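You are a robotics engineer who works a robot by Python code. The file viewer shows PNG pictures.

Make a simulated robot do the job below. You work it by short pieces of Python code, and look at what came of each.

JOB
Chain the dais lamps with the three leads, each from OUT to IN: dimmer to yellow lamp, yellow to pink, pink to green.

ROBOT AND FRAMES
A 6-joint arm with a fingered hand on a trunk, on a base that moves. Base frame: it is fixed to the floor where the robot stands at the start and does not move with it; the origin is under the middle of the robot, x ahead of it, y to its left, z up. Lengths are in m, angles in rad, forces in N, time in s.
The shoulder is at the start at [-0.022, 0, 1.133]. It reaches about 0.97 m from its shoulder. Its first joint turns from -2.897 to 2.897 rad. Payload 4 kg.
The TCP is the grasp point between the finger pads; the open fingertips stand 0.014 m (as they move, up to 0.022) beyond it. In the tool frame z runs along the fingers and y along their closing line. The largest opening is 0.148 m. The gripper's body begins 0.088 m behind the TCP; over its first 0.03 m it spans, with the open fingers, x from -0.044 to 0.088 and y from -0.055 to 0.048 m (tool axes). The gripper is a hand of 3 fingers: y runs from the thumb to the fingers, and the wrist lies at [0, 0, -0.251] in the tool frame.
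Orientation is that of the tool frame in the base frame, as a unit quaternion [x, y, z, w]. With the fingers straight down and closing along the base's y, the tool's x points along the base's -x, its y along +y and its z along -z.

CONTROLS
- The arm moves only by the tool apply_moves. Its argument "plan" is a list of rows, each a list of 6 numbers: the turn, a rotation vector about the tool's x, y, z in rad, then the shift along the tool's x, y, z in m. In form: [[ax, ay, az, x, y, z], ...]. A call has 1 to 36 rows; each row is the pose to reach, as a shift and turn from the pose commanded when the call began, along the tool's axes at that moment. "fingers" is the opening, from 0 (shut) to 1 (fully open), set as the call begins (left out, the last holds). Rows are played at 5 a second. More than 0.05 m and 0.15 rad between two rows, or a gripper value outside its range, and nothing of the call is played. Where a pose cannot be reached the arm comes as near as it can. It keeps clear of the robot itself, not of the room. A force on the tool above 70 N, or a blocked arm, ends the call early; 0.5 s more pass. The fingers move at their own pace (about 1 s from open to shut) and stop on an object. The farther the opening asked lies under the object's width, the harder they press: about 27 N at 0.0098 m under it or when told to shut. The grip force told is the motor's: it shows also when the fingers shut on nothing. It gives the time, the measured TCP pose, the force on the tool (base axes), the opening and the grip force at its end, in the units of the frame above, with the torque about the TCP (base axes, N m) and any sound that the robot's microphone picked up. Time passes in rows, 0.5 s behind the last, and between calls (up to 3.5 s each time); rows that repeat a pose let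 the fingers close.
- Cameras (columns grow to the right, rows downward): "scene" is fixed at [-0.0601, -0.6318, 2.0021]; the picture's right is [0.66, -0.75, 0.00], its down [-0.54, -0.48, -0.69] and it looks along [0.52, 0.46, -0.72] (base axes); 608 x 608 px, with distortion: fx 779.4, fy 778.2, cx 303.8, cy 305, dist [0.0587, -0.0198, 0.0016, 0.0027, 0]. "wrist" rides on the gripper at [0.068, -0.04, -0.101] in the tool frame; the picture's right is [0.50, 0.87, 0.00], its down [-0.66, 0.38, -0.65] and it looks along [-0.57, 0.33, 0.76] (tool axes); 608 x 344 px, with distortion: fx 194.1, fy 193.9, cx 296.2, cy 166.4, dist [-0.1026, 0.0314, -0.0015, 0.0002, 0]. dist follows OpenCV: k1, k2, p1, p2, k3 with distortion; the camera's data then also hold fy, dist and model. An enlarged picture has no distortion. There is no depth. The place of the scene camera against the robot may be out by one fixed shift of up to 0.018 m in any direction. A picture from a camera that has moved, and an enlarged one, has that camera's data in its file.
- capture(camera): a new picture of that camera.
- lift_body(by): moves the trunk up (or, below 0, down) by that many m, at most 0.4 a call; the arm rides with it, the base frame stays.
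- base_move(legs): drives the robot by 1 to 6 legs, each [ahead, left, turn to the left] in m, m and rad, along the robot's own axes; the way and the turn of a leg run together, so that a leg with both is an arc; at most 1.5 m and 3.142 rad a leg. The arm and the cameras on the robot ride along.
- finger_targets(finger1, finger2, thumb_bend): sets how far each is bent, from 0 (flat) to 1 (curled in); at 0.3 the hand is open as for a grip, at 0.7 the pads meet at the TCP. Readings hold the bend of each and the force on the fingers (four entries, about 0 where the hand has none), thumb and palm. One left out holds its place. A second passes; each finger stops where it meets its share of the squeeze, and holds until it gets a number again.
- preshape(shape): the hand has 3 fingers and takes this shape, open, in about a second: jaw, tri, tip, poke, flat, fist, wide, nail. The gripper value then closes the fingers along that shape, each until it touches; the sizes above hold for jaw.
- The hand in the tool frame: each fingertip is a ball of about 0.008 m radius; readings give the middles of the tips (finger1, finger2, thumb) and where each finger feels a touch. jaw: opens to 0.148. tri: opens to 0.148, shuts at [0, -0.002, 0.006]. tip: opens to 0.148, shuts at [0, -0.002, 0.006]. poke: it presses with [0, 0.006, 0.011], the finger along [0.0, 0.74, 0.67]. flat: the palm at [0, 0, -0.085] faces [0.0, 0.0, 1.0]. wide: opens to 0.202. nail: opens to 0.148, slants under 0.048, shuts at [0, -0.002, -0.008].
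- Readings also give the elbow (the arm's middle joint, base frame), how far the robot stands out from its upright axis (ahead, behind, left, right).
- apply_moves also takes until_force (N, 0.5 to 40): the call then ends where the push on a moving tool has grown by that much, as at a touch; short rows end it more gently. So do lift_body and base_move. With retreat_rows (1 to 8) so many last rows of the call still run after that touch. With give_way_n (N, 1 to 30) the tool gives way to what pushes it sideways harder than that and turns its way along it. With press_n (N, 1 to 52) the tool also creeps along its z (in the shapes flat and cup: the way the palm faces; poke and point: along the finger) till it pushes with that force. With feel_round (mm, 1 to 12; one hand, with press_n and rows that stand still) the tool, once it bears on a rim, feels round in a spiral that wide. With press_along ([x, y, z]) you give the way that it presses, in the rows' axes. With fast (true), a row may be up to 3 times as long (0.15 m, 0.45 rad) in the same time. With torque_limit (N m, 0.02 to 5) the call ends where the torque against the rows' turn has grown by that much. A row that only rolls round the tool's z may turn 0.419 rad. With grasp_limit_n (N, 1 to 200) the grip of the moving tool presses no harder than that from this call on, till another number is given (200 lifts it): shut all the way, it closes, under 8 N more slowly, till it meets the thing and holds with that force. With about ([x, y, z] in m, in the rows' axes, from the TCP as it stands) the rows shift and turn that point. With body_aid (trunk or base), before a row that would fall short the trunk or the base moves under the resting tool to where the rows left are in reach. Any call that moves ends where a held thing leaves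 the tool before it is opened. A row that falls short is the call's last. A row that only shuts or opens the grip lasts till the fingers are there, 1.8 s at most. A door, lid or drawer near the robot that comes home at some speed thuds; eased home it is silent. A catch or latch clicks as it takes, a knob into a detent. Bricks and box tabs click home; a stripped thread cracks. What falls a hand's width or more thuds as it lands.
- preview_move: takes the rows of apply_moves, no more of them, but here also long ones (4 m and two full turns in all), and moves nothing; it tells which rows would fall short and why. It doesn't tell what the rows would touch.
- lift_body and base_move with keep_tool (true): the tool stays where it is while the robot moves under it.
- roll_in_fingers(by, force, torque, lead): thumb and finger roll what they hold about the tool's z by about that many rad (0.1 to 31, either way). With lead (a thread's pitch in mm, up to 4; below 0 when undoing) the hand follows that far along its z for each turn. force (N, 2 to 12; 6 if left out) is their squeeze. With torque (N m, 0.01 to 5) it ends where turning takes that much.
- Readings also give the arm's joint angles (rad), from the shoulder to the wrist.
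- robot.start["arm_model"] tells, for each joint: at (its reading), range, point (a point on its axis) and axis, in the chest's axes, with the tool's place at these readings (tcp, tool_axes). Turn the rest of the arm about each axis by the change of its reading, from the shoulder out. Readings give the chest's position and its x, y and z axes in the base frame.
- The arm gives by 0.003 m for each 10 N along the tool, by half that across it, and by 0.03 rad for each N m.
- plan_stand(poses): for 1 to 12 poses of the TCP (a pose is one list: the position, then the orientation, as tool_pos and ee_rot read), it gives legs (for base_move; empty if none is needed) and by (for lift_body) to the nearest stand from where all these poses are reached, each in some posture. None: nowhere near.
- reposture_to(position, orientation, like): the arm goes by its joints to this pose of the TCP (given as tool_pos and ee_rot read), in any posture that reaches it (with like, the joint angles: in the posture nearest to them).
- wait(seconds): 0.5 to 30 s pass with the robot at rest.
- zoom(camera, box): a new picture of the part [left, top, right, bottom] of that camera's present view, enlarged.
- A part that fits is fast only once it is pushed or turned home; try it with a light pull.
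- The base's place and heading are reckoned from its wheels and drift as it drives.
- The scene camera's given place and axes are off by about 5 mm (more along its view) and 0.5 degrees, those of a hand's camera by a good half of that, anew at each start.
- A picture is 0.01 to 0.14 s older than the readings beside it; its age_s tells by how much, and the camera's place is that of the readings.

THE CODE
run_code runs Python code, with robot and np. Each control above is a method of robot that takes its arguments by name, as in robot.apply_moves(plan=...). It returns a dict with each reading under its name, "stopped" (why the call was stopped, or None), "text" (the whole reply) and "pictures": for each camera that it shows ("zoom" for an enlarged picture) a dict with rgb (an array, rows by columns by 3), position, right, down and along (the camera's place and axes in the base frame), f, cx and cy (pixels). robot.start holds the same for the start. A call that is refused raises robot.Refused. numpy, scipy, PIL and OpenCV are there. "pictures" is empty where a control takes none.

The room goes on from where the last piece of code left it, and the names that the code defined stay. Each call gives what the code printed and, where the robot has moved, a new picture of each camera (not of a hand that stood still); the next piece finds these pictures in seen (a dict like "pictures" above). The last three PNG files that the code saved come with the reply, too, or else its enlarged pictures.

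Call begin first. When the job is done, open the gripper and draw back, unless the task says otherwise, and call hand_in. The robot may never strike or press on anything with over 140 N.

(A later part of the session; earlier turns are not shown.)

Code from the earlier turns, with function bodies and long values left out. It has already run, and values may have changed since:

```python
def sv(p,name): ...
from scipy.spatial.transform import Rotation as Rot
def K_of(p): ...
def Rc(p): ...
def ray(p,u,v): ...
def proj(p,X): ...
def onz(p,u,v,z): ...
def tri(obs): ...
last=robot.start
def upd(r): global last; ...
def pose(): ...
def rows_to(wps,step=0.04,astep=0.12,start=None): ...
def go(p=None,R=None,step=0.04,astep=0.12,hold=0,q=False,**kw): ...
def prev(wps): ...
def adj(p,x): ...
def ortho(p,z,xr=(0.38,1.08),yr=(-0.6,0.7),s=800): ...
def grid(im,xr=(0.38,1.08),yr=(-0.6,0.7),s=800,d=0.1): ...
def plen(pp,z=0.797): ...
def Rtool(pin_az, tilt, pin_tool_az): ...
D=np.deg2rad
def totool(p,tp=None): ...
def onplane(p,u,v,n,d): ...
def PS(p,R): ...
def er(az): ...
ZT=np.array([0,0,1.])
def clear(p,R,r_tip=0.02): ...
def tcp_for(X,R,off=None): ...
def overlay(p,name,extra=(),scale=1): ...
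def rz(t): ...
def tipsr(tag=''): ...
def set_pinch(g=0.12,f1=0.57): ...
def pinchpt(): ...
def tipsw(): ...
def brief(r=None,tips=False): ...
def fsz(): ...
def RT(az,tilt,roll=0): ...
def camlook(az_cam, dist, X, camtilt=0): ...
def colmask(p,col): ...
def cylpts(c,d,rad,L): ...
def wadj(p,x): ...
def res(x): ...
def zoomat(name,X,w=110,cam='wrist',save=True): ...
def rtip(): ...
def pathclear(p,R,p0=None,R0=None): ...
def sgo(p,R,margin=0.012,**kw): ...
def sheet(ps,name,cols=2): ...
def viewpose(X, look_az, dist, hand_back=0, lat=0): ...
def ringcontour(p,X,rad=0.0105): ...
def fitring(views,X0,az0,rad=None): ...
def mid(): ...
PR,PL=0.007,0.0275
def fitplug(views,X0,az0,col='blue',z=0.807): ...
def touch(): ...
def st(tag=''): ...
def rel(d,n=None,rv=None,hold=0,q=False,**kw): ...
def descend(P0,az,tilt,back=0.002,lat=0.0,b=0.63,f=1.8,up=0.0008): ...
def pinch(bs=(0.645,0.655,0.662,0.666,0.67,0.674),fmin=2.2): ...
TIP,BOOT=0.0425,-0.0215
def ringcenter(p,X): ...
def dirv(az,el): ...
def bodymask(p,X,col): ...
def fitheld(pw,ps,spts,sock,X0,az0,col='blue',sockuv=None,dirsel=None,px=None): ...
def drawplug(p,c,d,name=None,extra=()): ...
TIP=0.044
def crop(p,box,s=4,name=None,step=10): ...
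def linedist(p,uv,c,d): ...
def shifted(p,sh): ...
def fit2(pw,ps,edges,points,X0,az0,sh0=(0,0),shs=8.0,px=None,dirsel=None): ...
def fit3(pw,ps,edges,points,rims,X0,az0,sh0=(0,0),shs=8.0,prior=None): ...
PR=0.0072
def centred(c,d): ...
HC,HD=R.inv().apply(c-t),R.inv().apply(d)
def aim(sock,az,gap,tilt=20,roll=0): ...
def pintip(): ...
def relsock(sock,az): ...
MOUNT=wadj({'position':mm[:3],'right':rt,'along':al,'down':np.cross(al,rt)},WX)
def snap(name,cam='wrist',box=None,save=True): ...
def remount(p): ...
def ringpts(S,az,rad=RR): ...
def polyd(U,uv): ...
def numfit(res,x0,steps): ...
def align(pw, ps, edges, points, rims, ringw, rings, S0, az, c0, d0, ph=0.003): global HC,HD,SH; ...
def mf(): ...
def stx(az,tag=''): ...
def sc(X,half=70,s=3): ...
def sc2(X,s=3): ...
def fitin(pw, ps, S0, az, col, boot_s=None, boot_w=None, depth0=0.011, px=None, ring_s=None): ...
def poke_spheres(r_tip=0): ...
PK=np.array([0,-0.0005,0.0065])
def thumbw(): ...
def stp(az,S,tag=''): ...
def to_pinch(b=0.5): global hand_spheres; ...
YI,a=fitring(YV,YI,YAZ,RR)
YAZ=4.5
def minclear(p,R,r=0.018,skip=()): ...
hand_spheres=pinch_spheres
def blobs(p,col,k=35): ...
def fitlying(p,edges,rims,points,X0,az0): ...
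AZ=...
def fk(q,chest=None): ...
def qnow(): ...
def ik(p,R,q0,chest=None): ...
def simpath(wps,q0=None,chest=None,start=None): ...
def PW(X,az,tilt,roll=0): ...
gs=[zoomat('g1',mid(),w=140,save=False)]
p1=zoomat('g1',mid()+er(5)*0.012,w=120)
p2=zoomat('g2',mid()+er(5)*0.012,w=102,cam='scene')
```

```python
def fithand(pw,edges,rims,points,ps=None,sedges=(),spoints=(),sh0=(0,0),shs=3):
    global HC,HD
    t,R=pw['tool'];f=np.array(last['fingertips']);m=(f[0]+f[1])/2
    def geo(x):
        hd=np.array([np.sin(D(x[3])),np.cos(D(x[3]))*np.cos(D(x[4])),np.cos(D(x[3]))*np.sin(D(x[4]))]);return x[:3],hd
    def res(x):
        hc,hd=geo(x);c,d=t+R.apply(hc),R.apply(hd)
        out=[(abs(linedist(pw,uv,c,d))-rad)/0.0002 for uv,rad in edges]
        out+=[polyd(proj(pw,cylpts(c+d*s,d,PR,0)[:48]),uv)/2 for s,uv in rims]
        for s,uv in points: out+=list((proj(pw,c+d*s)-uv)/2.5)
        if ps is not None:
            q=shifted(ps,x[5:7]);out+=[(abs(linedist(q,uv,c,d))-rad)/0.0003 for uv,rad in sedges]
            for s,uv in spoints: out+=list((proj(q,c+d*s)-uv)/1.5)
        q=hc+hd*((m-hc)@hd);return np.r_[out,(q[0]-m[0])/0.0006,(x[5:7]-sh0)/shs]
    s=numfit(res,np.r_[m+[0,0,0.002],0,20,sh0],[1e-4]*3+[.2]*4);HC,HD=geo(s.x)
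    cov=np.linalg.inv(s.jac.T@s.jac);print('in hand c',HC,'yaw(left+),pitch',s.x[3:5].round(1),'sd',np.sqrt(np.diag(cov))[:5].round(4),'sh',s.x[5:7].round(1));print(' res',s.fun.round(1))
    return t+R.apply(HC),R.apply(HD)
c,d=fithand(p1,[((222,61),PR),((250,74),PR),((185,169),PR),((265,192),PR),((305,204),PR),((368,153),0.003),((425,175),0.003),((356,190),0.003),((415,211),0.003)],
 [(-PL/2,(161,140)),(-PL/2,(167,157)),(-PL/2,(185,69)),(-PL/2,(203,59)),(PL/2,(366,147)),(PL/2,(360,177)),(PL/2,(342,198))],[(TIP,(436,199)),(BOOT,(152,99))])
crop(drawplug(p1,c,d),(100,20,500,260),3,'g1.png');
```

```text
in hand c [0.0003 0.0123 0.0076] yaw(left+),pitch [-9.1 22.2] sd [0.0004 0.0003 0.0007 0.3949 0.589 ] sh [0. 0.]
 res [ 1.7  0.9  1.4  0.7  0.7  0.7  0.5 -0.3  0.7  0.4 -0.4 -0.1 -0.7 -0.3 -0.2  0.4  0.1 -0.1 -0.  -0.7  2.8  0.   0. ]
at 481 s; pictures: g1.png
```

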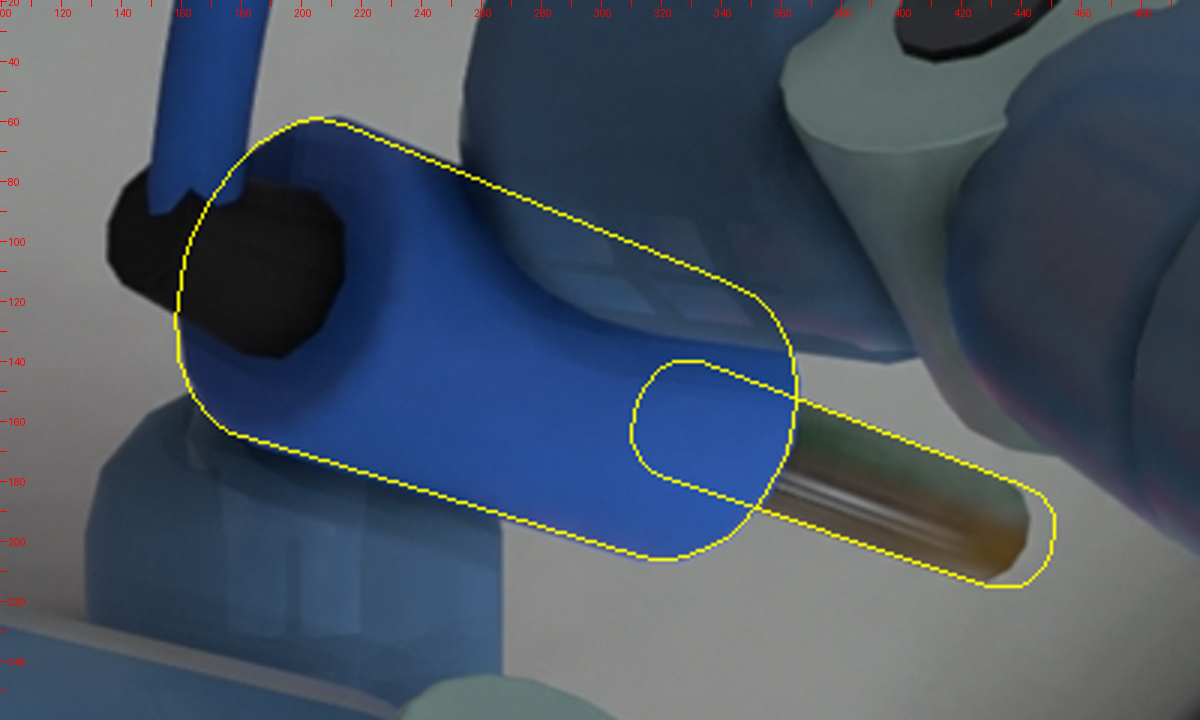

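```python
PR,PL,BOOT=0.0075,0.028,-0.022
WE=[((222,61),PR),((250,74),PR),((185,169),PR),((265,192),PR),((305,204),PR),((368,153),0.003),((425,175),0.003),((356,190),0.003),((415,211),0.003)]
WR=[(-PL/2,(161,140)),(-PL/2,(167,157)),(-PL/2,(185,69)),(-PL/2,(203,59)),(PL/2,(366,147)),(PL/2,(360,177)),(PL/2,(342,198))];WP_=[(TIP,(435,199)),(BOOT,(152,99))]
c,d=fithand(p1,WE,WR,WP_)
pA=p1
sgo(*PW([0.54,0.03,0.92],-15,20,-10),step=0.008,astep=0.04,hold=4);st()
p1=zoomat('g1',mid()+er(5)*0.012,w=120);p2=zoomat('g2',(mid()+YI)/2*[1,1,1]+[-0.02,0,0],w=140,cam='scene');
p3=zoomat('g3',mid(),w=102,cam='scene');crop(p3,(220,220,420,400),5,'g3.png');
```

```text
in hand c [-0.0013  0.0136  0.0101] yaw(left+),pitch [-8.9 21.9] sd [0.0004 0.0003 0.0007 0.3943 0.5884] sh [0. 0.]
 res [ 1.   0.2  0.9  0.2  0.1  0.9  0.7  0.1  1.1  0.5 -0.2  0.1 -0.3  0.2  0.3  0.8 -0.3 -0.4 -0.1 -0.8  0.7  0.   0. ]
 t 485.3 z 0.9211 F [-0.9, 0.4, -1.0] tips [[0.0126, 0.01, 0.0052], [-0.0142, 0.0085, 0.005]] ff [3.6, 3.7, 0.0] [[0.0071, 0.0091, 0.0067], [-0.0083, 0.009, 0.0063], -]
at 485 s; pictures: scene, wrist, g1.png, g2.png, g3.png
```

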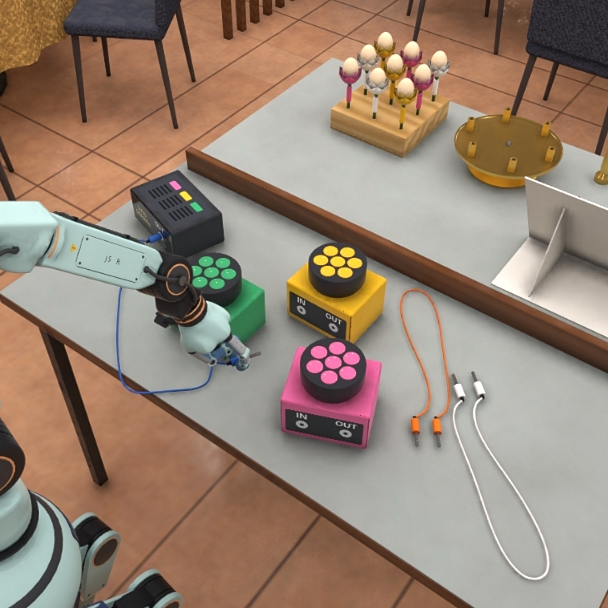

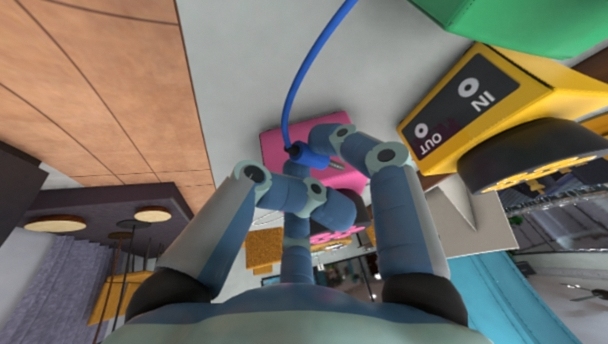

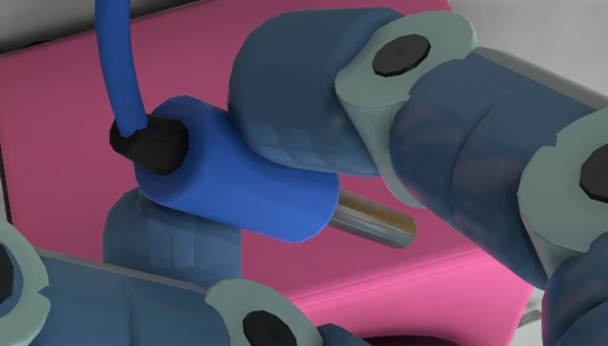

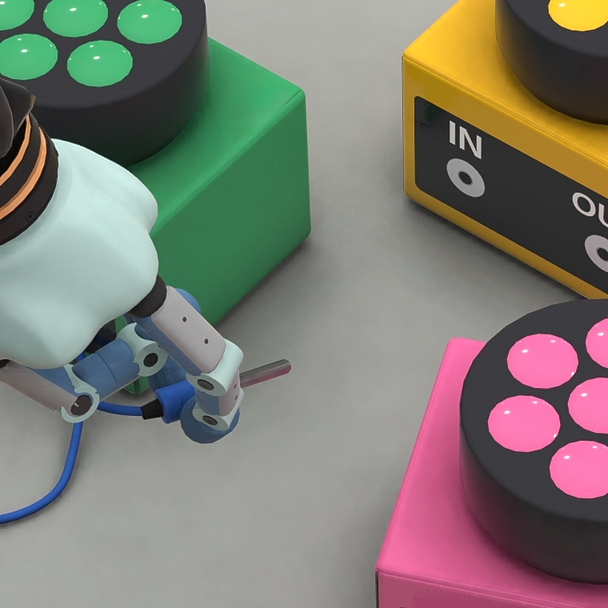

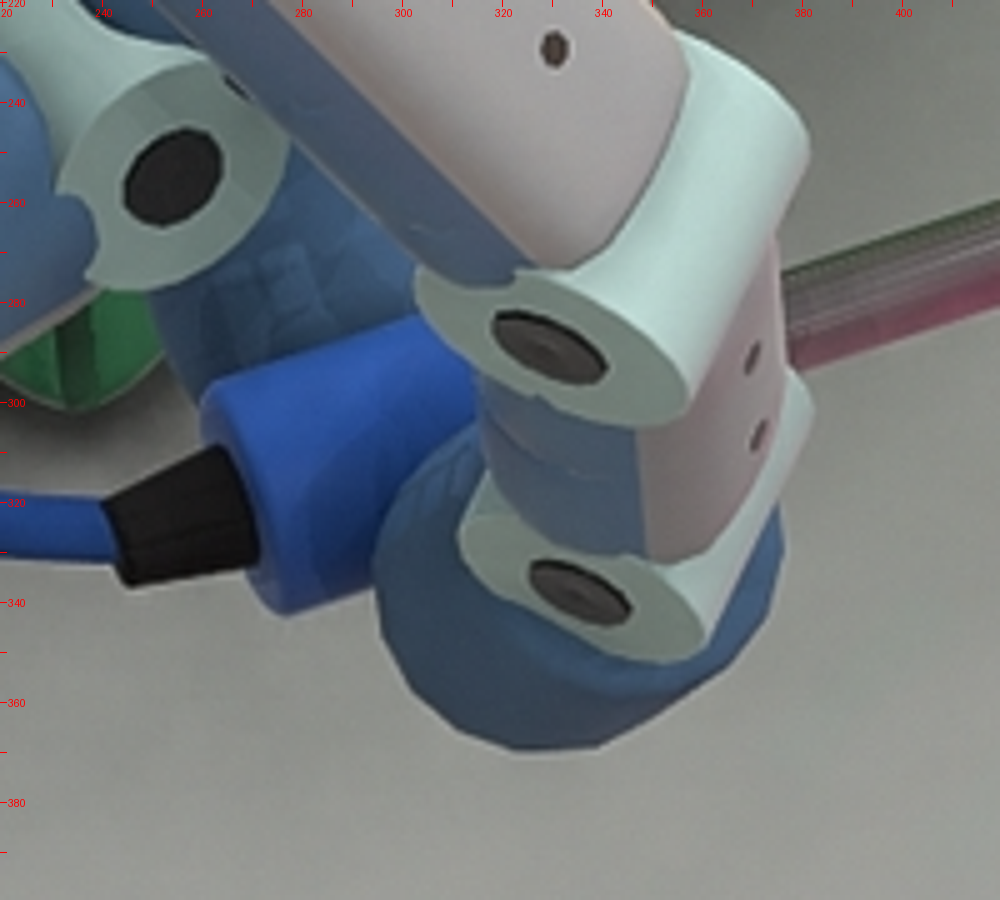

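```python
def atpose(p,tool):
    q=dict(p);t,R=tool;q['tool']=tool;q['position']=t+R.apply(MOUNT['position'])
    for a in('right','down','along'): q[a]=R.apply(MOUNT[a])
    return q
def conv(pa,uv,pb):
    o,r=ray(pa,*uv);return proj(pb,o+r)
shY=conv(p2,ringcenter(p2,YI),p3)-proj(p3,YI);print('shift at yellow IN',shY)
c,d=fithand(atpose(pA,p1['tool']),WE,WR,WP_,p3,[((266,294.5),PR),((300,283.5),PR),((279,342.3),PR),((293,337.5),PR),((378,273.5),0.003),((418,260.3),0.003),((382,293),0.003),((418,281),0.003)],[(BOOT,(242.5,328.3)),(TIP,conv(p2,(290.5,365.5),p3))],sh0=shY,shs=4)
sheet([drawplug(p1,c,d),crop(drawplug(shifted(p3,shY),c,d),(200,200,500,370),2)],'g.png')
for tilt,roll in((20,17),(20,12),(20,7)):
    print(tilt,roll,[minclear(*aim(YI,YAZ,g,tilt,roll),0.022) for g in(0.03,0.01,-0.011)])
```

```text
shift at yellow IN [-0.8166 -2.1482]
in hand c [-0.0009  0.0133  0.0096] yaw(left+),pitch [-9.  22.1] sd [0.0003 0.0003 0.0005 0.1895 0.2426] sh [-9.1  1.4]
 res [ 0.8 -0.   0.7 -0.  -0.   0.8  0.6  0.1  1.1  0.7  0.1  0.4 -0.   0.3  0.4  0.9 -0.3 -0.5 -0.3 -0.9 -0.1 -0.1  0.  -0.2  0.1  0.3 -0.  -0.3  0.8 -0.5 -0.3
 -0.7  1.2 -2.1  0.9]
20 17 [(0.0159, 'pink', 'palm'), (0.0165, 'pink', 'palm'), (0.023, 'yellow', 'f2')]
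20 12 [(0.0179, 'green', 'f1'), (0.0181, 'green', 'f1'), (0.0183, 'green', 'f1')]
20 7 [(0.0124, 'green', 'f1'), (0.0126, 'green', 'f1'), (0.0128, 'green', 'f1')]
at 485 s; pictures: g.png
```

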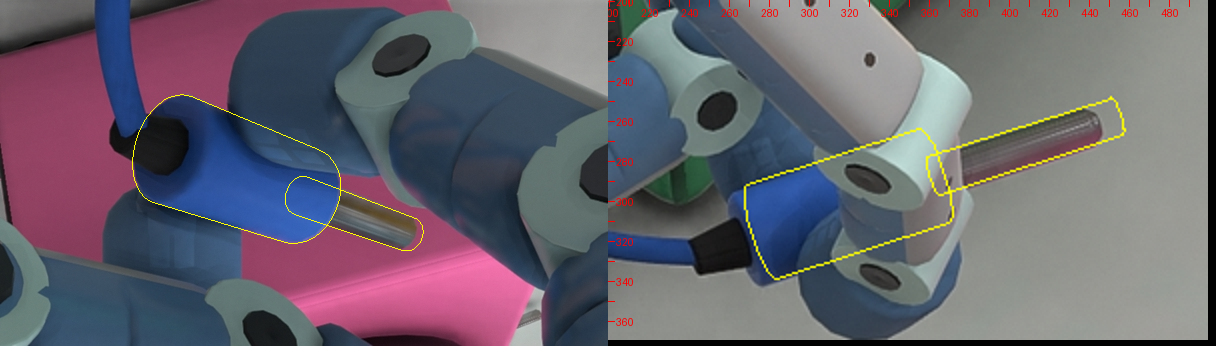

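```python
fw=er(YAZ)
def aimz(S,az,gap,dz,tilt,roll,lat=0):
    p,R=aim(S,az,gap,tilt,roll);return p+ZT*dz+er(az+90)*lat,R
wps=[aimz(YI,YAZ,0.18,0.075,20,12,-0.005),aimz(YI,YAZ,0.06,0.055,20,12,-0.003),aimz(YI,YAZ,0.02,0.0,20,12),aimz(YI,YAZ,0.008,0,20,12)]
simpath(wps)
for w in wps[:3]: sgo(*w,step=0.008,astep=0.04,margin=0.009,until_force=6);st()
sgo(*wps[3],step=0.003,hold=4,margin=0.009);st();print(relsock(YI,YAZ))
p1=zoomat('g1',pintip()-fw*0.015,w=120);t,R=p1['tool'];c,d=t+R.apply(HC),R.apply(HD)
crop(drawplug(p1,c,d,extra=ringpts(YI,YAZ)[::10]),(0,0,608,344),2,'g1.png');zoomat('g2',YI,w=102,cam='scene');
```

```text
[0.53  0.047 0.921] q [ 0.53  0.01  2.2   0.82  0.75 -1.31] min|q5| 0.43 err 0.000 margin 0.37 j3 clear (1, None)
[0.649 0.059 0.901] q [ 0.37  0.26  1.86  0.74  0.72 -1.08] min|q5| 0.72 err 0.000 margin 0.70 j3 clear (0.0365, 'pink', 'f2', np.float64(0.92))
[0.689 0.065 0.846] q [ 0.32  0.42  1.77  0.78  0.65 -1.11] min|q5| 0.65 err 0.000 margin 0.80 j3 clear (0.0191, 'green', 'f1', np.float64(1.0))
[0.701 0.066 0.846] q [ 0.31  0.44  1.72  0.76  0.66 -1.08] min|q5| 0.66 err 0.000 margin 0.84 j3 clear (0.0191, 'green', 'f1', np.float64(0.08))
 t 488.9 z 0.9223 F [-0.3, -0.6, 0.3] tips [[0.0126, 0.01, 0.0052], [-0.0142, 0.0085, 0.005]] ff [3.6, 3.6, 0.1] [[0.0075, 0.0104, 0.0062], [-0.0076, 0.0091, 0.0068], -] 
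 t 494.3 z 0.8998 F [-0.3, -0.3, 0.4] tips [[0.0126, 0.01, 0.0052], [-0.0142, 0.0085, 0.005]] ff [3.6, 3.6, 0.1] [[0.007, 0.0098, 0.0061], [-0.008, 0.0095, 0.0052], -] 
 t 497.3 z 0.8473 F [-0.1, 0.1, -1.3] tips [[0.0126, 0.01, 0.0052], [-0.0131, 0.0082, 0.0054]] ff [3.5, 3.7, 0.1] [[0.0069, 0.0101, 0.0067], [-0.0079, 0.0093, 0.0061], -] 
 t 499.2 z 0.8447 F [-0.1, -0.7, 0.0] tips [[0.0126, 0.01, 0.0052], [-0.0131, 0.0082, 0.0054]] ff [3.6, 3.6, 0.0] [[0.0071, 0.0096, 0.0059], [-0.0081, 0.0092, 0.0055], -] 
(array([-7.3, -0.7, -1.9]), array([ 0.1, -0.3]))
at 499 s; pictures: scene, wrist, g1.png, g2.png
```

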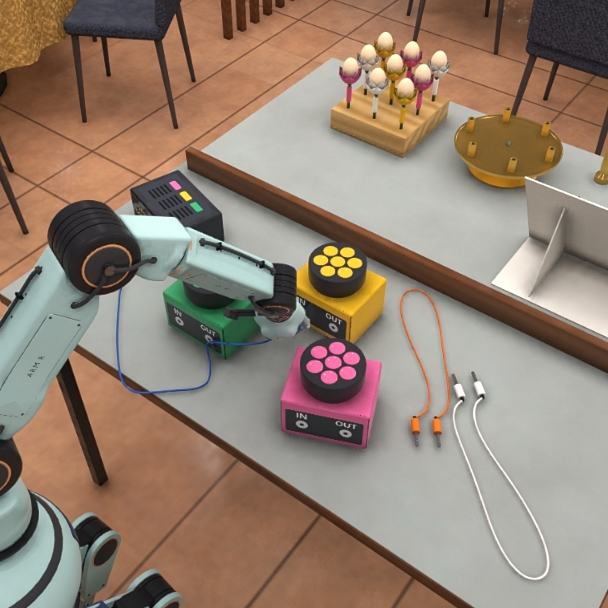

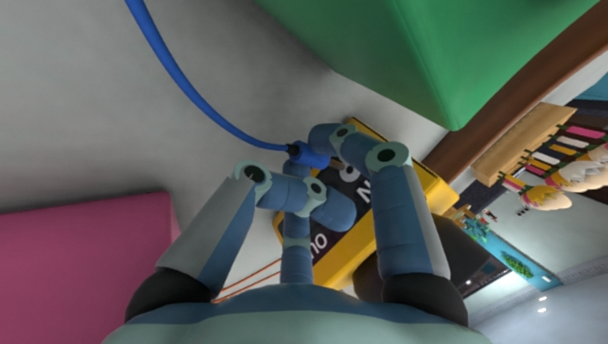

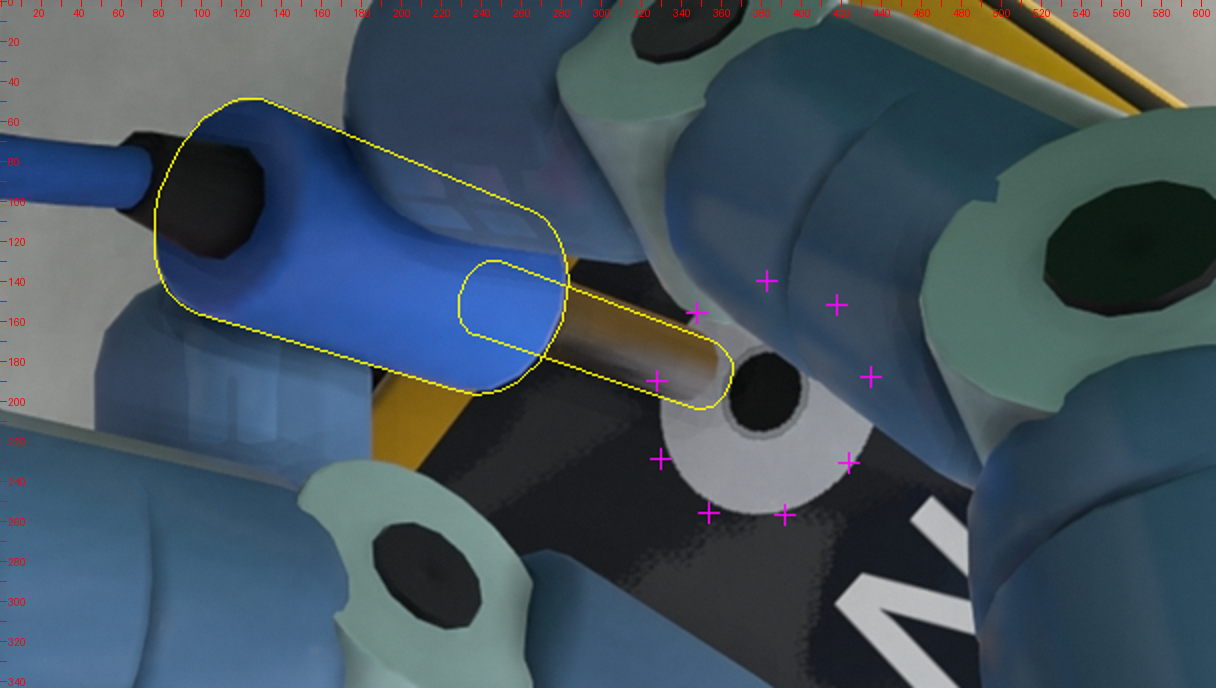

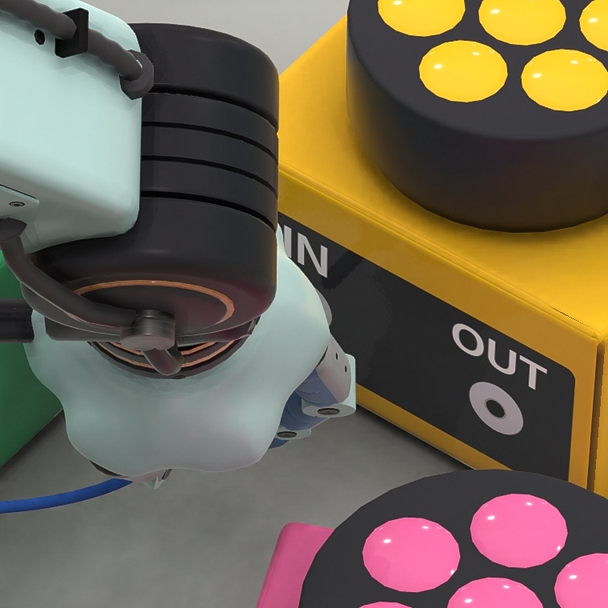

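```python
def offset(pw,holeuv,S0,az):
    o,r=ray(pw,*holeuv);S=o+r*((S0-o)@r);t,R=pw['tool'];e=t+R.apply(HC+HD*TIP)-S
    print('tip-socket',np.round(np.array([e@er(az),e@er(az+90),e[2]])*1000,1),'S-S0',np.round((S-S0)*1000,1));return e
def feed(S,az,e,n=7,fmax=1.5):
    f=er(az);rel(-(e-f*(e@f))+f*(-(e@f)-0.003),n=3,hold=3,q=True);stx(az,'-3');ims=[]
    for i in range(n):
        rel(f*0.0025,n=3,hold=4,q=True);stx(az,i);p=zoomat('f',S-f*0.015,w=120,save=False);ims.append(p);print('     ',relsock(S,az))
        if mf()@f<-fmax or last['stopped']: break
    sheet([ims[0]]+ims[-3:],'g.png');return ims
e=offset(p1,(382,195),YI,YAZ);ims=feed(YI,YAZ,e)
```

```text
tip-socket [-7.9 -1.  -0.9] S-S0 [ 0.1  1.1 -0.2]
-3 F(fwd,left,up) [-0.   0.3 -0.4] tips [[0.0126, 0.01, 0.0052], [-0.0131, 0.0082, 0.0054]] ff [3.5, 3.6] [[0.0073, 0.0105, 0.0061], [-0.0078, 0.0091, 0.006], -]  []
0 F(fwd,left,up) [ 0.  -0.2 -0.3] tips [[0.0126, 0.01, 0.0052], [-0.0131, 0.0082, 0.0054]] ff [3.6, 3.6] [[0.0072, 0.0096, 0.0069], [-0.0082, 0.0099, 0.0062], -]  []
      (array([-0.2,  0.9,  0.7]), array([ 0.1, -0.3]))
1 F(fwd,left,up) [-0.3  0.  -0. ] tips [[0.0126, 0.01, 0.0052], [-0.0131, 0.0082, 0.0054]] ff [3.5, 3.7] [[0.0073, 0.0099, 0.006], [-0.0079, 0.0092, 0.0064], -]  []
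      (array([1. , 1.1, 0.8]), array([ 0.1, -0.3]))
2 F(fwd,left,up) [ 0.   0.1 -0.2] tips [[0.0126, 0.01, 0.0052], [-0.0131, 0.0082, 0.0054]] ff [3.6, 3.6] [[0.0081, 0.0098, 0.0064], [-0.0081, 0.0089, 0.0054], -]  []
      (array([ 4.7, -0.2, -1. ]), array([ 0.1, -0.3]))
3 F(fwd,left,up) [-0.1 -0.1 -0.1] tips [[0.0126, 0.01, 0.0052], [-0.0131, 0.0082, 0.0054]] ff [3.6, 3.7] [[0.0062, 0.0103, 0.006], [-0.0086, 0.0092, 0.0054], -]  []
      (array([7.4, 0.3, 0.1]), array([ 0.1, -0.3]))
4 F(fwd,left,up) [-0.4 -0.3 -0. ] tips [[0.0126, 0.0108, 0.0063], [-0.0131, 0.0082, 0.0054]] ff [3.6, 3.8] [[0.0082, 0.0102, 0.0061], [-0.0089, 0.0095, 0.0065], -]  []
      (array([ 8.6,  1.1, -0.4]), array([ 0.1, -0.3]))
5 F(fwd,left,up) [-0.6  0.4 -0.8] tips [[0.0125, 0.0096, 0.0059], [-0.0131, 0.0082, 0.0054]] ff [3.7, 3.9] [[0.0069, 0.0085, 0.0069], [-0.0065, 0.0089, 0.0057], -]  []
      (array([12. ,  0.9, -0.2]), array([ 0.1, -0.3]))
6 F(fwd,left,up) [-1.8 -0.  -0.1] tips [[0.0125, 0.0096, 0.0059], [-0.0131, 0.0074, 0.0049]] ff [3.7, 3.9] [[0.0078, 0.0083, 0.0056], [-0.0074, 0.0074, 0.0054], -]  []
      (array([13.4, -0.6, -1.6]), array([ 0.1, -0.3]))
at 511 s; pictures: scene, wrist, g.png
```

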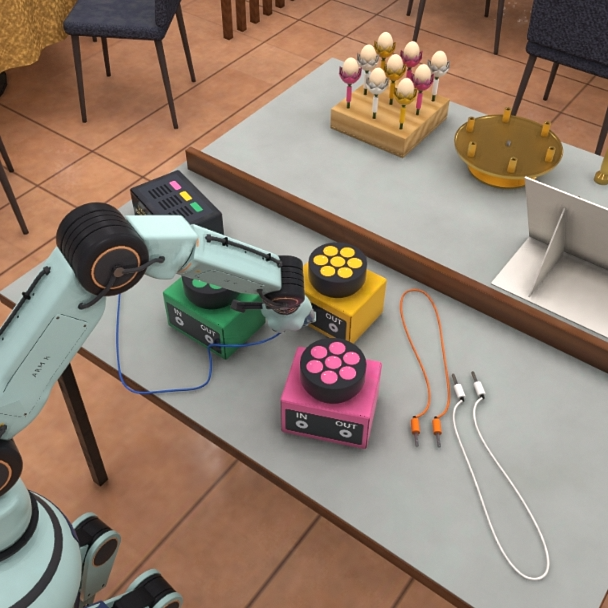

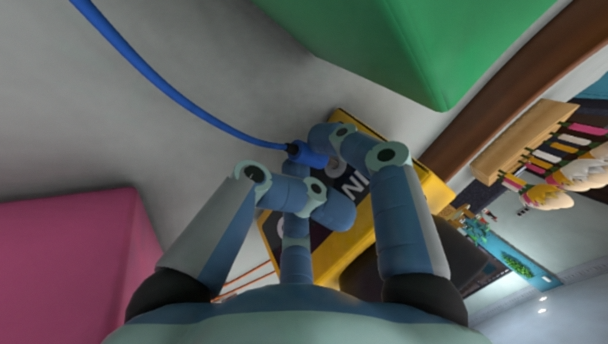

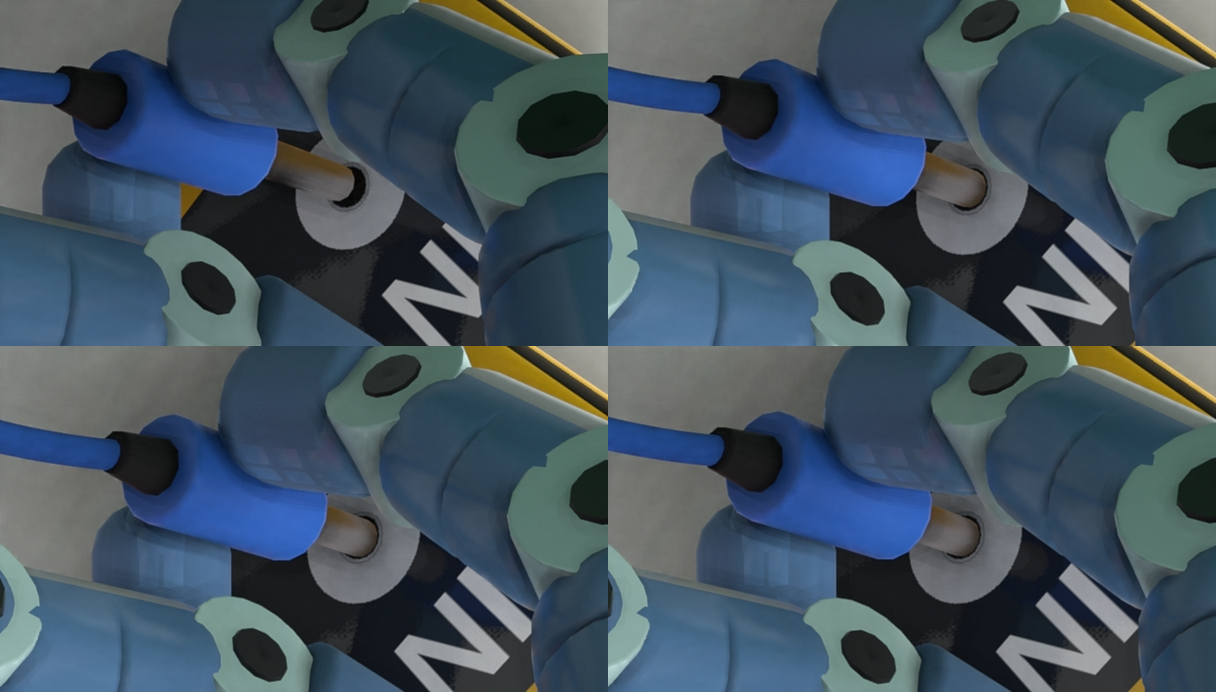

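```python
for i in range(2):
    rel(fw*0.002,n=3,hold=4,q=True);stx(YAZ,i)
zoomat('g2',[0.58,0.15,0.82],w=200,cam='scene');
```

```text
0 F(fwd,left,up) [-3.   0.3 -0.1] tips [[0.0135, 0.009, 0.0059], [-0.0131, 0.0074, 0.0049]] ff [3.8, 3.8] [[0.0077, 0.0075, 0.0072], [-0.0069, 0.0083, 0.0047], -]  []
1 F(fwd,left,up) [-3.6 -0.2 -0.1] tips [[0.0135, 0.009, 0.0059], [-0.0124, 0.006, 0.0052]] ff [3.8, 4.1] [[0.0075, 0.0078, 0.006], [-0.0062, 0.0063, 0.0053], -]  []
at 514 s; pictures: scene, wrist, g2.png
```

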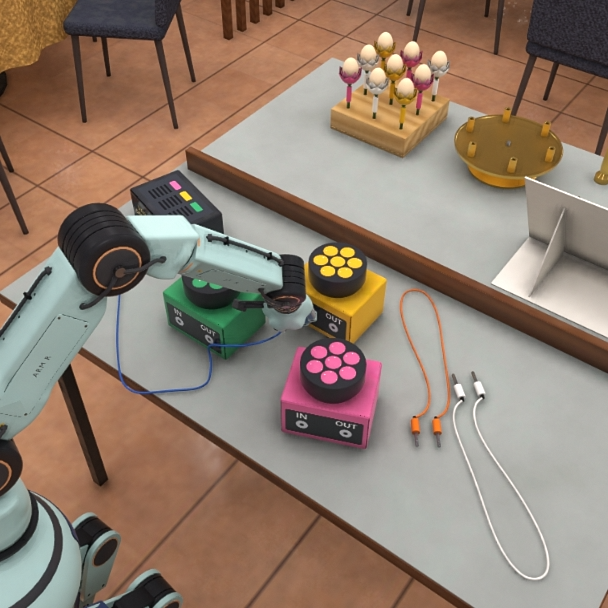

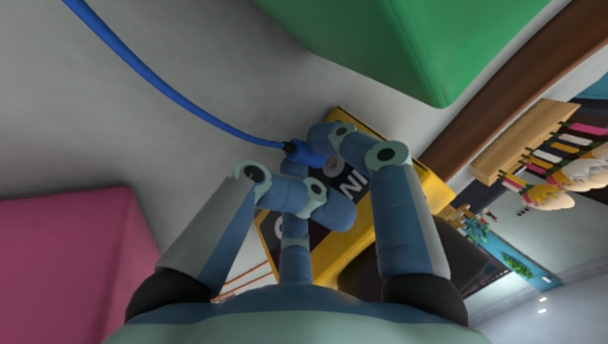

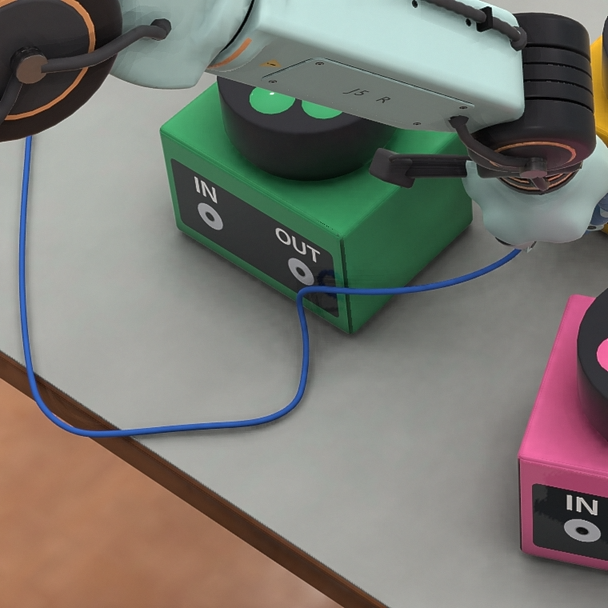

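```python
def release(az,up=0.045):
    f=er(az);rel(-f*0.002,n=2,hold=2,q=True);stx(az,'ease')
    for b in (0.648,0.625):
        upd(robot.finger_targets(finger1=b,finger2=b));stx(az,b)
    zt=-pose()[1].apply(ZT);u=zt-f*(zt@f);u/=np.linalg.norm(u)
    rel(u*0.02,n=5,q=True,until_force=5);rel(ZT*(up-0.02)-f*0.01,n=5,hold=3,q=True,until_force=5);print(clear(*pose(),0.023))
release(YAZ)
robot.finger_targets(finger1=0.58,finger2=0.58);upd(robot.wait(seconds=0.5))
p1=zoomat('g1',YI-fw*0.03,w=140)
```

```text
ease F(fwd,left,up) [-2.2  0.3 -0.4] tips [[0.0135, 0.009, 0.0059], [-0.0124, 0.006, 0.0052]] ff [3.9, 4.0] [[0.0082, 0.0074, 0.0057], [-0.0071, 0.0069, 0.0046], -]  []
0.648 F(fwd,left,up) [-0.7  0.2 -0.2] tips [[0.0167, 0.0094, 0.0062], [-0.018, 0.0097, 0.005]] ff [0.0, 0.0]   []
0.625 F(fwd,left,up) [-0.3  0.1 -0.1] tips [[0.02, 0.0107, 0.0055], [-0.0188, 0.0109, 0.0056]] ff [0.1, 0.1]   []
{'green': (0.0335, 'f1'), 'yellow': (0.0274, 'f2')}
at 522 s; pictures: scene, wrist, g1.png
```

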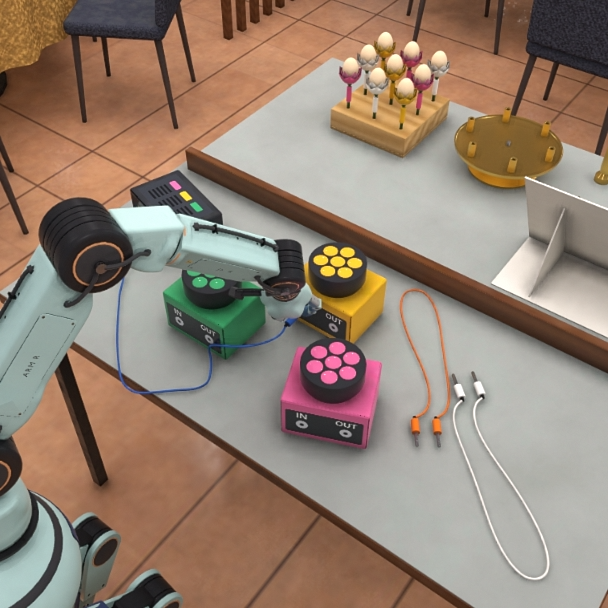

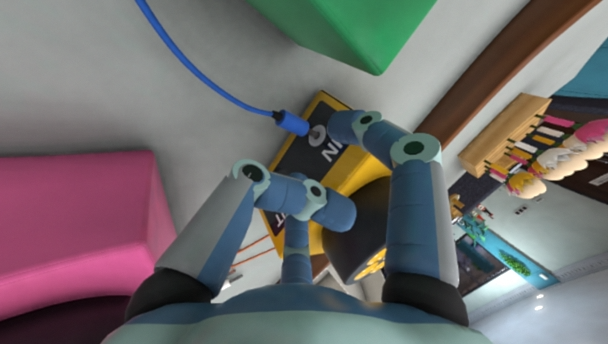

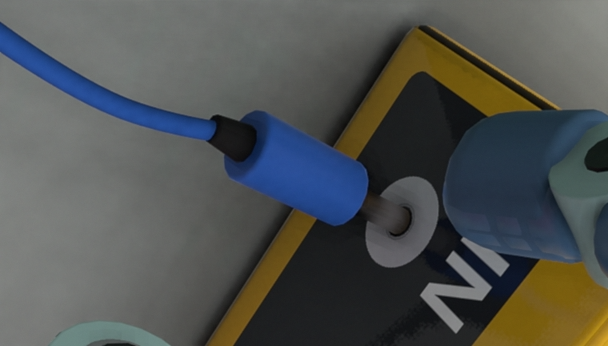

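```python
c,d=fitin(p1,None,YI,YAZ,'blue',boot_w=(215,129));BE=c+d*BOOT;print(np.round(np.array([(BE-YI)@fw,(BE-YI)@er(YAZ+90),(BE-YI)[2]])*1000,1))
t,R=pose();sgo(t+[-0.03,-0.01,0.05],R,step=0.015);t,R=pose();sgo([0.66,0.055,1.02],R,step=0.02)
def to_poke():
    global hand_spheres
    robot.finger_targets(finger1=0.5,finger2=0.5);robot.finger_targets(thumb_bend=0.5)
    upd(robot.preshape(shape='poke'));r=upd(robot.wait(seconds=1));print(r['fingertips']);hand_spheres=poke_spheres
to_poke()
lf=er(YAZ+90)
def PKW(X,az,tilt,roll=0): R=RT(az,tilt,roll);return np.array(X)-R.apply(PK),R
for tilt,roll in((30,15),(35,17),(35,20),(40,20)):
    print(tilt,roll,[minclear(*PKW(X,YAZ,tilt,roll)) for X in(BE-fw*0.016-lf*0.011+ZT*0.04,BE-fw*0.016-lf*0.011,BE-fw*0.014+ZT*0.002,YI-fw*0.042+ZT*0.002)])
```

```text
depth mm 17.9 yaw 2.6 pitch 13.6 shift [ 0.5 -0.  -1.8] rms 1.06
[-46.3  -2.2 -13.2]
[[0.0166, 0.0083, -0.0327], [-0.0163, 0.0107, -0.0313], [-0.0006, 0.0002, 0.0051]]
30 15 [(0.0367, 'pink', 'palm'), (0.0043, 'pink', 'palm'), (0.0099, 'green', 'cam'), (0.0181, 'green', 'cam')]
35 17 [(0.0304, 'pink', 'palm'), (-0.0008, 'pink', 'palm'), (0.0044, 'green', 'cam'), (0.0159, 'green', 'cam')]
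35 20 [(0.0267, 'pink', 'palm'), (-0.0056, 'pink', 'palm'), (0.004, 'pink', 'palm'), (0.0152, 'pink', 'palm')]
40 20 [(0.0237, 'pink', 'palm'), (-0.005, 'pink', 'palm'), (0.0003, 'green', 'cam'), (0.0107, 'green', 'cam')]
at 529 s; pictures: scene, wrist
```

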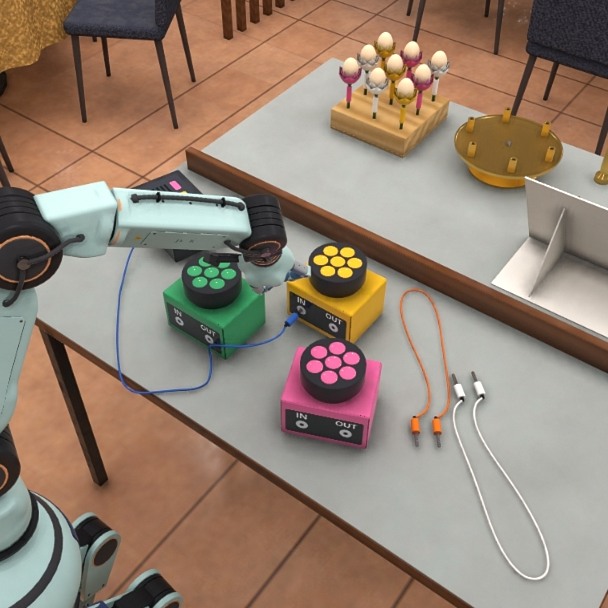

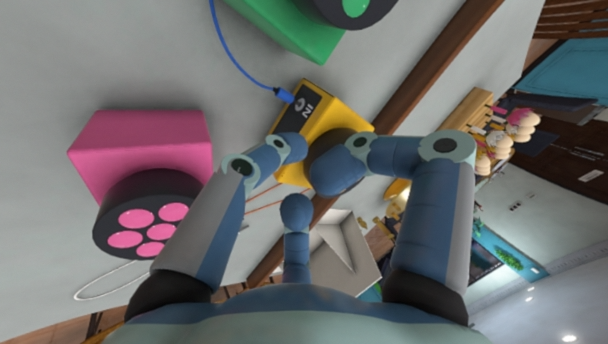

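```python
p2=zoomat('g2',YI-fw*0.03,w=102,cam='scene');crop(p2,(220,200,420,380),4,'g2.png')
crop(p1,(180,80,460,280),3,'g1.png');
```

```text
at 529 s; pictures: g2.png, g1.png
```

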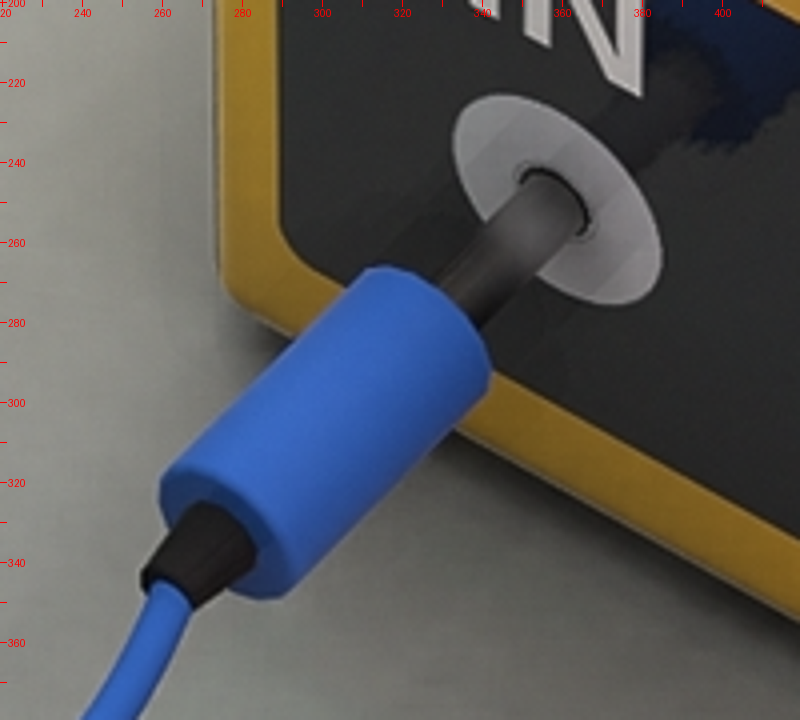

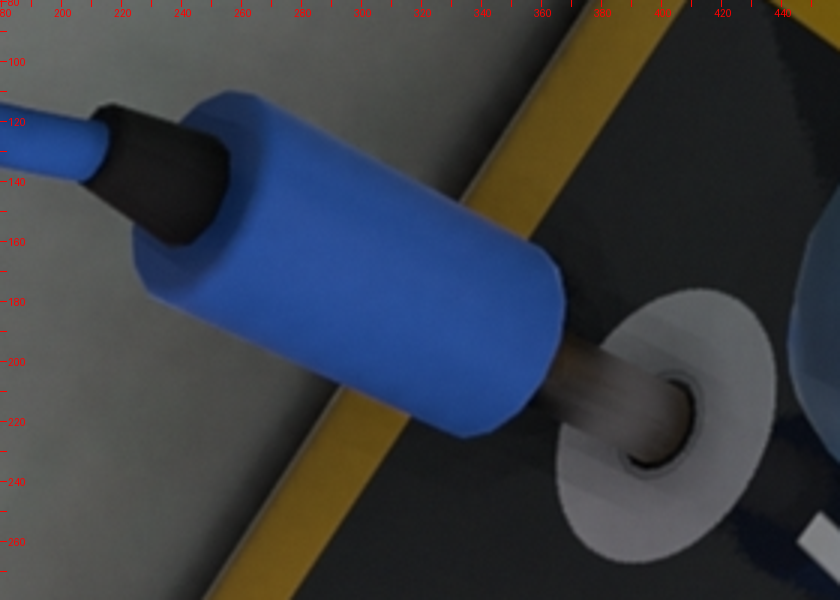

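```python
def bootpos(pw,ring_w,boot_w,ps,ring_s,boot_s,S,az):
    a=shifted(pw,np.array(ring_w)-proj(pw,S));b=shifted(ps,np.array(ring_s)-proj(ps,S))
    X,e=tri([(a,*boot_w),(b,*boot_s)]);v=X-S;print('boot-socket',np.round(np.array([v@er(az),v@er(az+90),v[2]])*1000,1),'miss',np.round(e,4));return X
BE=bootpos(p1,(401,221),(212,126.5),p2,(359,249.3),(262,346),YI,YAZ)
def PKW(X,az,tilt,roll=0,yaw=0):
    R=Rot.from_rotvec(ZT*D(yaw))*RT(az,tilt,roll);return np.array(X)-R.apply(PK),R
def bestpoke(pts,az,tilts=(25,30,35,40,45),rolls=range(-45,46,5),yaws=(-20,-10,0,10,20)):
    for tilt in tilts:
        o=sorted([(min(minclear(*PKW(X,az,tilt,roll,yaw)) for X in pts),roll,yaw) for roll in rolls for yaw in yaws],reverse=True);print(tilt,o[:3])
bestpoke([BE-fw*0.015-lf*0.008,BE-fw*0.014+ZT*0.002,YI-fw*0.042+ZT*0.002],YAZ,rolls=range(0,31,5))
```

```text
boot-socket [-54.5   0.1  -2.1] miss [0. 0.]
25 [((0.0181, 'green', 'cam'), 15, 0), ((0.0121, 'green', 'f1'), 10, 10), ((0.0118, 'yellow', 'f2'), 15, 10)]
30 [((0.0161, 'pink', 'palm'), 15, 0), ((0.013, 'green', 'f1'), 10, 10), ((0.0105, 'green', 'cam'), 10, 0)]
35 [((0.0119, 'green', 'cam'), 10, 10), ((0.0114, 'green', 'cam'), 15, 0), ((0.0097, 'green', 'f1'), 5, 20)]
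40 [((0.0076, 'pink', 'palm'), 20, 0), ((0.0069, 'pink', 'palm'), 5, 20), ((0.0054, 'green', 'cam'), 10, 10)]
45 [((0.0042, 'green', 'f1'), 0, 20), ((0.0033, 'pink', 'palm'), 5, 20), ((0.0023, 'pink', 'palm'), 15, 10)]
at 529 s; pictures: none, as the robot has not moved
```

```python
def dv(S,az,a,l,u): return S+er(az)*a+er(az+90)*l+ZT*u
wps=[PKW(dv(YI,YAZ,-0.085,-0.012,0.12),YAZ,30,15),PKW(dv(YI,YAZ,-0.072,-0.009,0.025),YAZ,30,15),PKW(dv(YI,YAZ,-0.069,-0.008,0.0),YAZ,30,15),PKW(dv(YI,YAZ,-0.067,0,-0.0005),YAZ,30,15)]
simpath(wps)
sgo(*wps[0],step=0.02,astep=0.08);sgo(*wps[1],step=0.01,until_force=6,hold=1);stp(YAZ,YI)
sgo(*wps[2],step=0.004,until_force=4,hold=2,margin=0.01);stp(YAZ,YI)
sgo(*wps[3],step=0.003,until_force=4,hold=4,margin=0.01);stp(YAZ,YI)
p1=zoomat('g1',BE+fw*0.015,w=130);p2=zoomat('g2',BE+fw*0.015,w=102,cam='scene');
```

```text
[0.682 0.053 0.968] q [ 0.38  0.19  1.8   0.8   0.73 -0.91] min|q5| 0.73 err 0.000 margin 0.77 j3 clear (1, None)
[0.694 0.057 0.873] q [ 0.35  0.35  1.85  1.02  0.58 -1.16] min|q5| 0.58 err 0.000 margin 0.71 j3 clear (0.0374, 'pink', 'palm', np.float64(1.0))
[0.697 0.059 0.848] q [ 0.34  0.4   1.85  1.09  0.54 -1.24] min|q5| 0.54 err 0.000 margin 0.71 j3 clear (0.0175, 'pink', 'palm', np.float64(1.0))
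[0.699 0.067 0.848] q [ 0.32  0.4   1.86  1.09  0.53 -1.24] min|q5| 0.53 err 0.000 margin 0.71 j3 clear (0.0179, 'pink', 'palm', np.float64(0.08))
 F [ 0.2 -0.4 -0.6] thumb-sock [-71.2  -9.2  25.3] tip [-0.0006, 0.0002, 0.0051] ff 0.0   []
 F [ 0.2 -0.4  0.2] thumb-sock [-69.5 -11.    0.8] tip [-0.0006, 0.0002, 0.0051] ff 0.0   []
 F [-0.2 -0.4  0.1] thumb-sock [-65.8   0.7   1.9] tip [-0.0006, 0.0002, 0.0051] ff 0.0   []
at 538 s; pictures: scene, wrist, g1.png, g2.png
```

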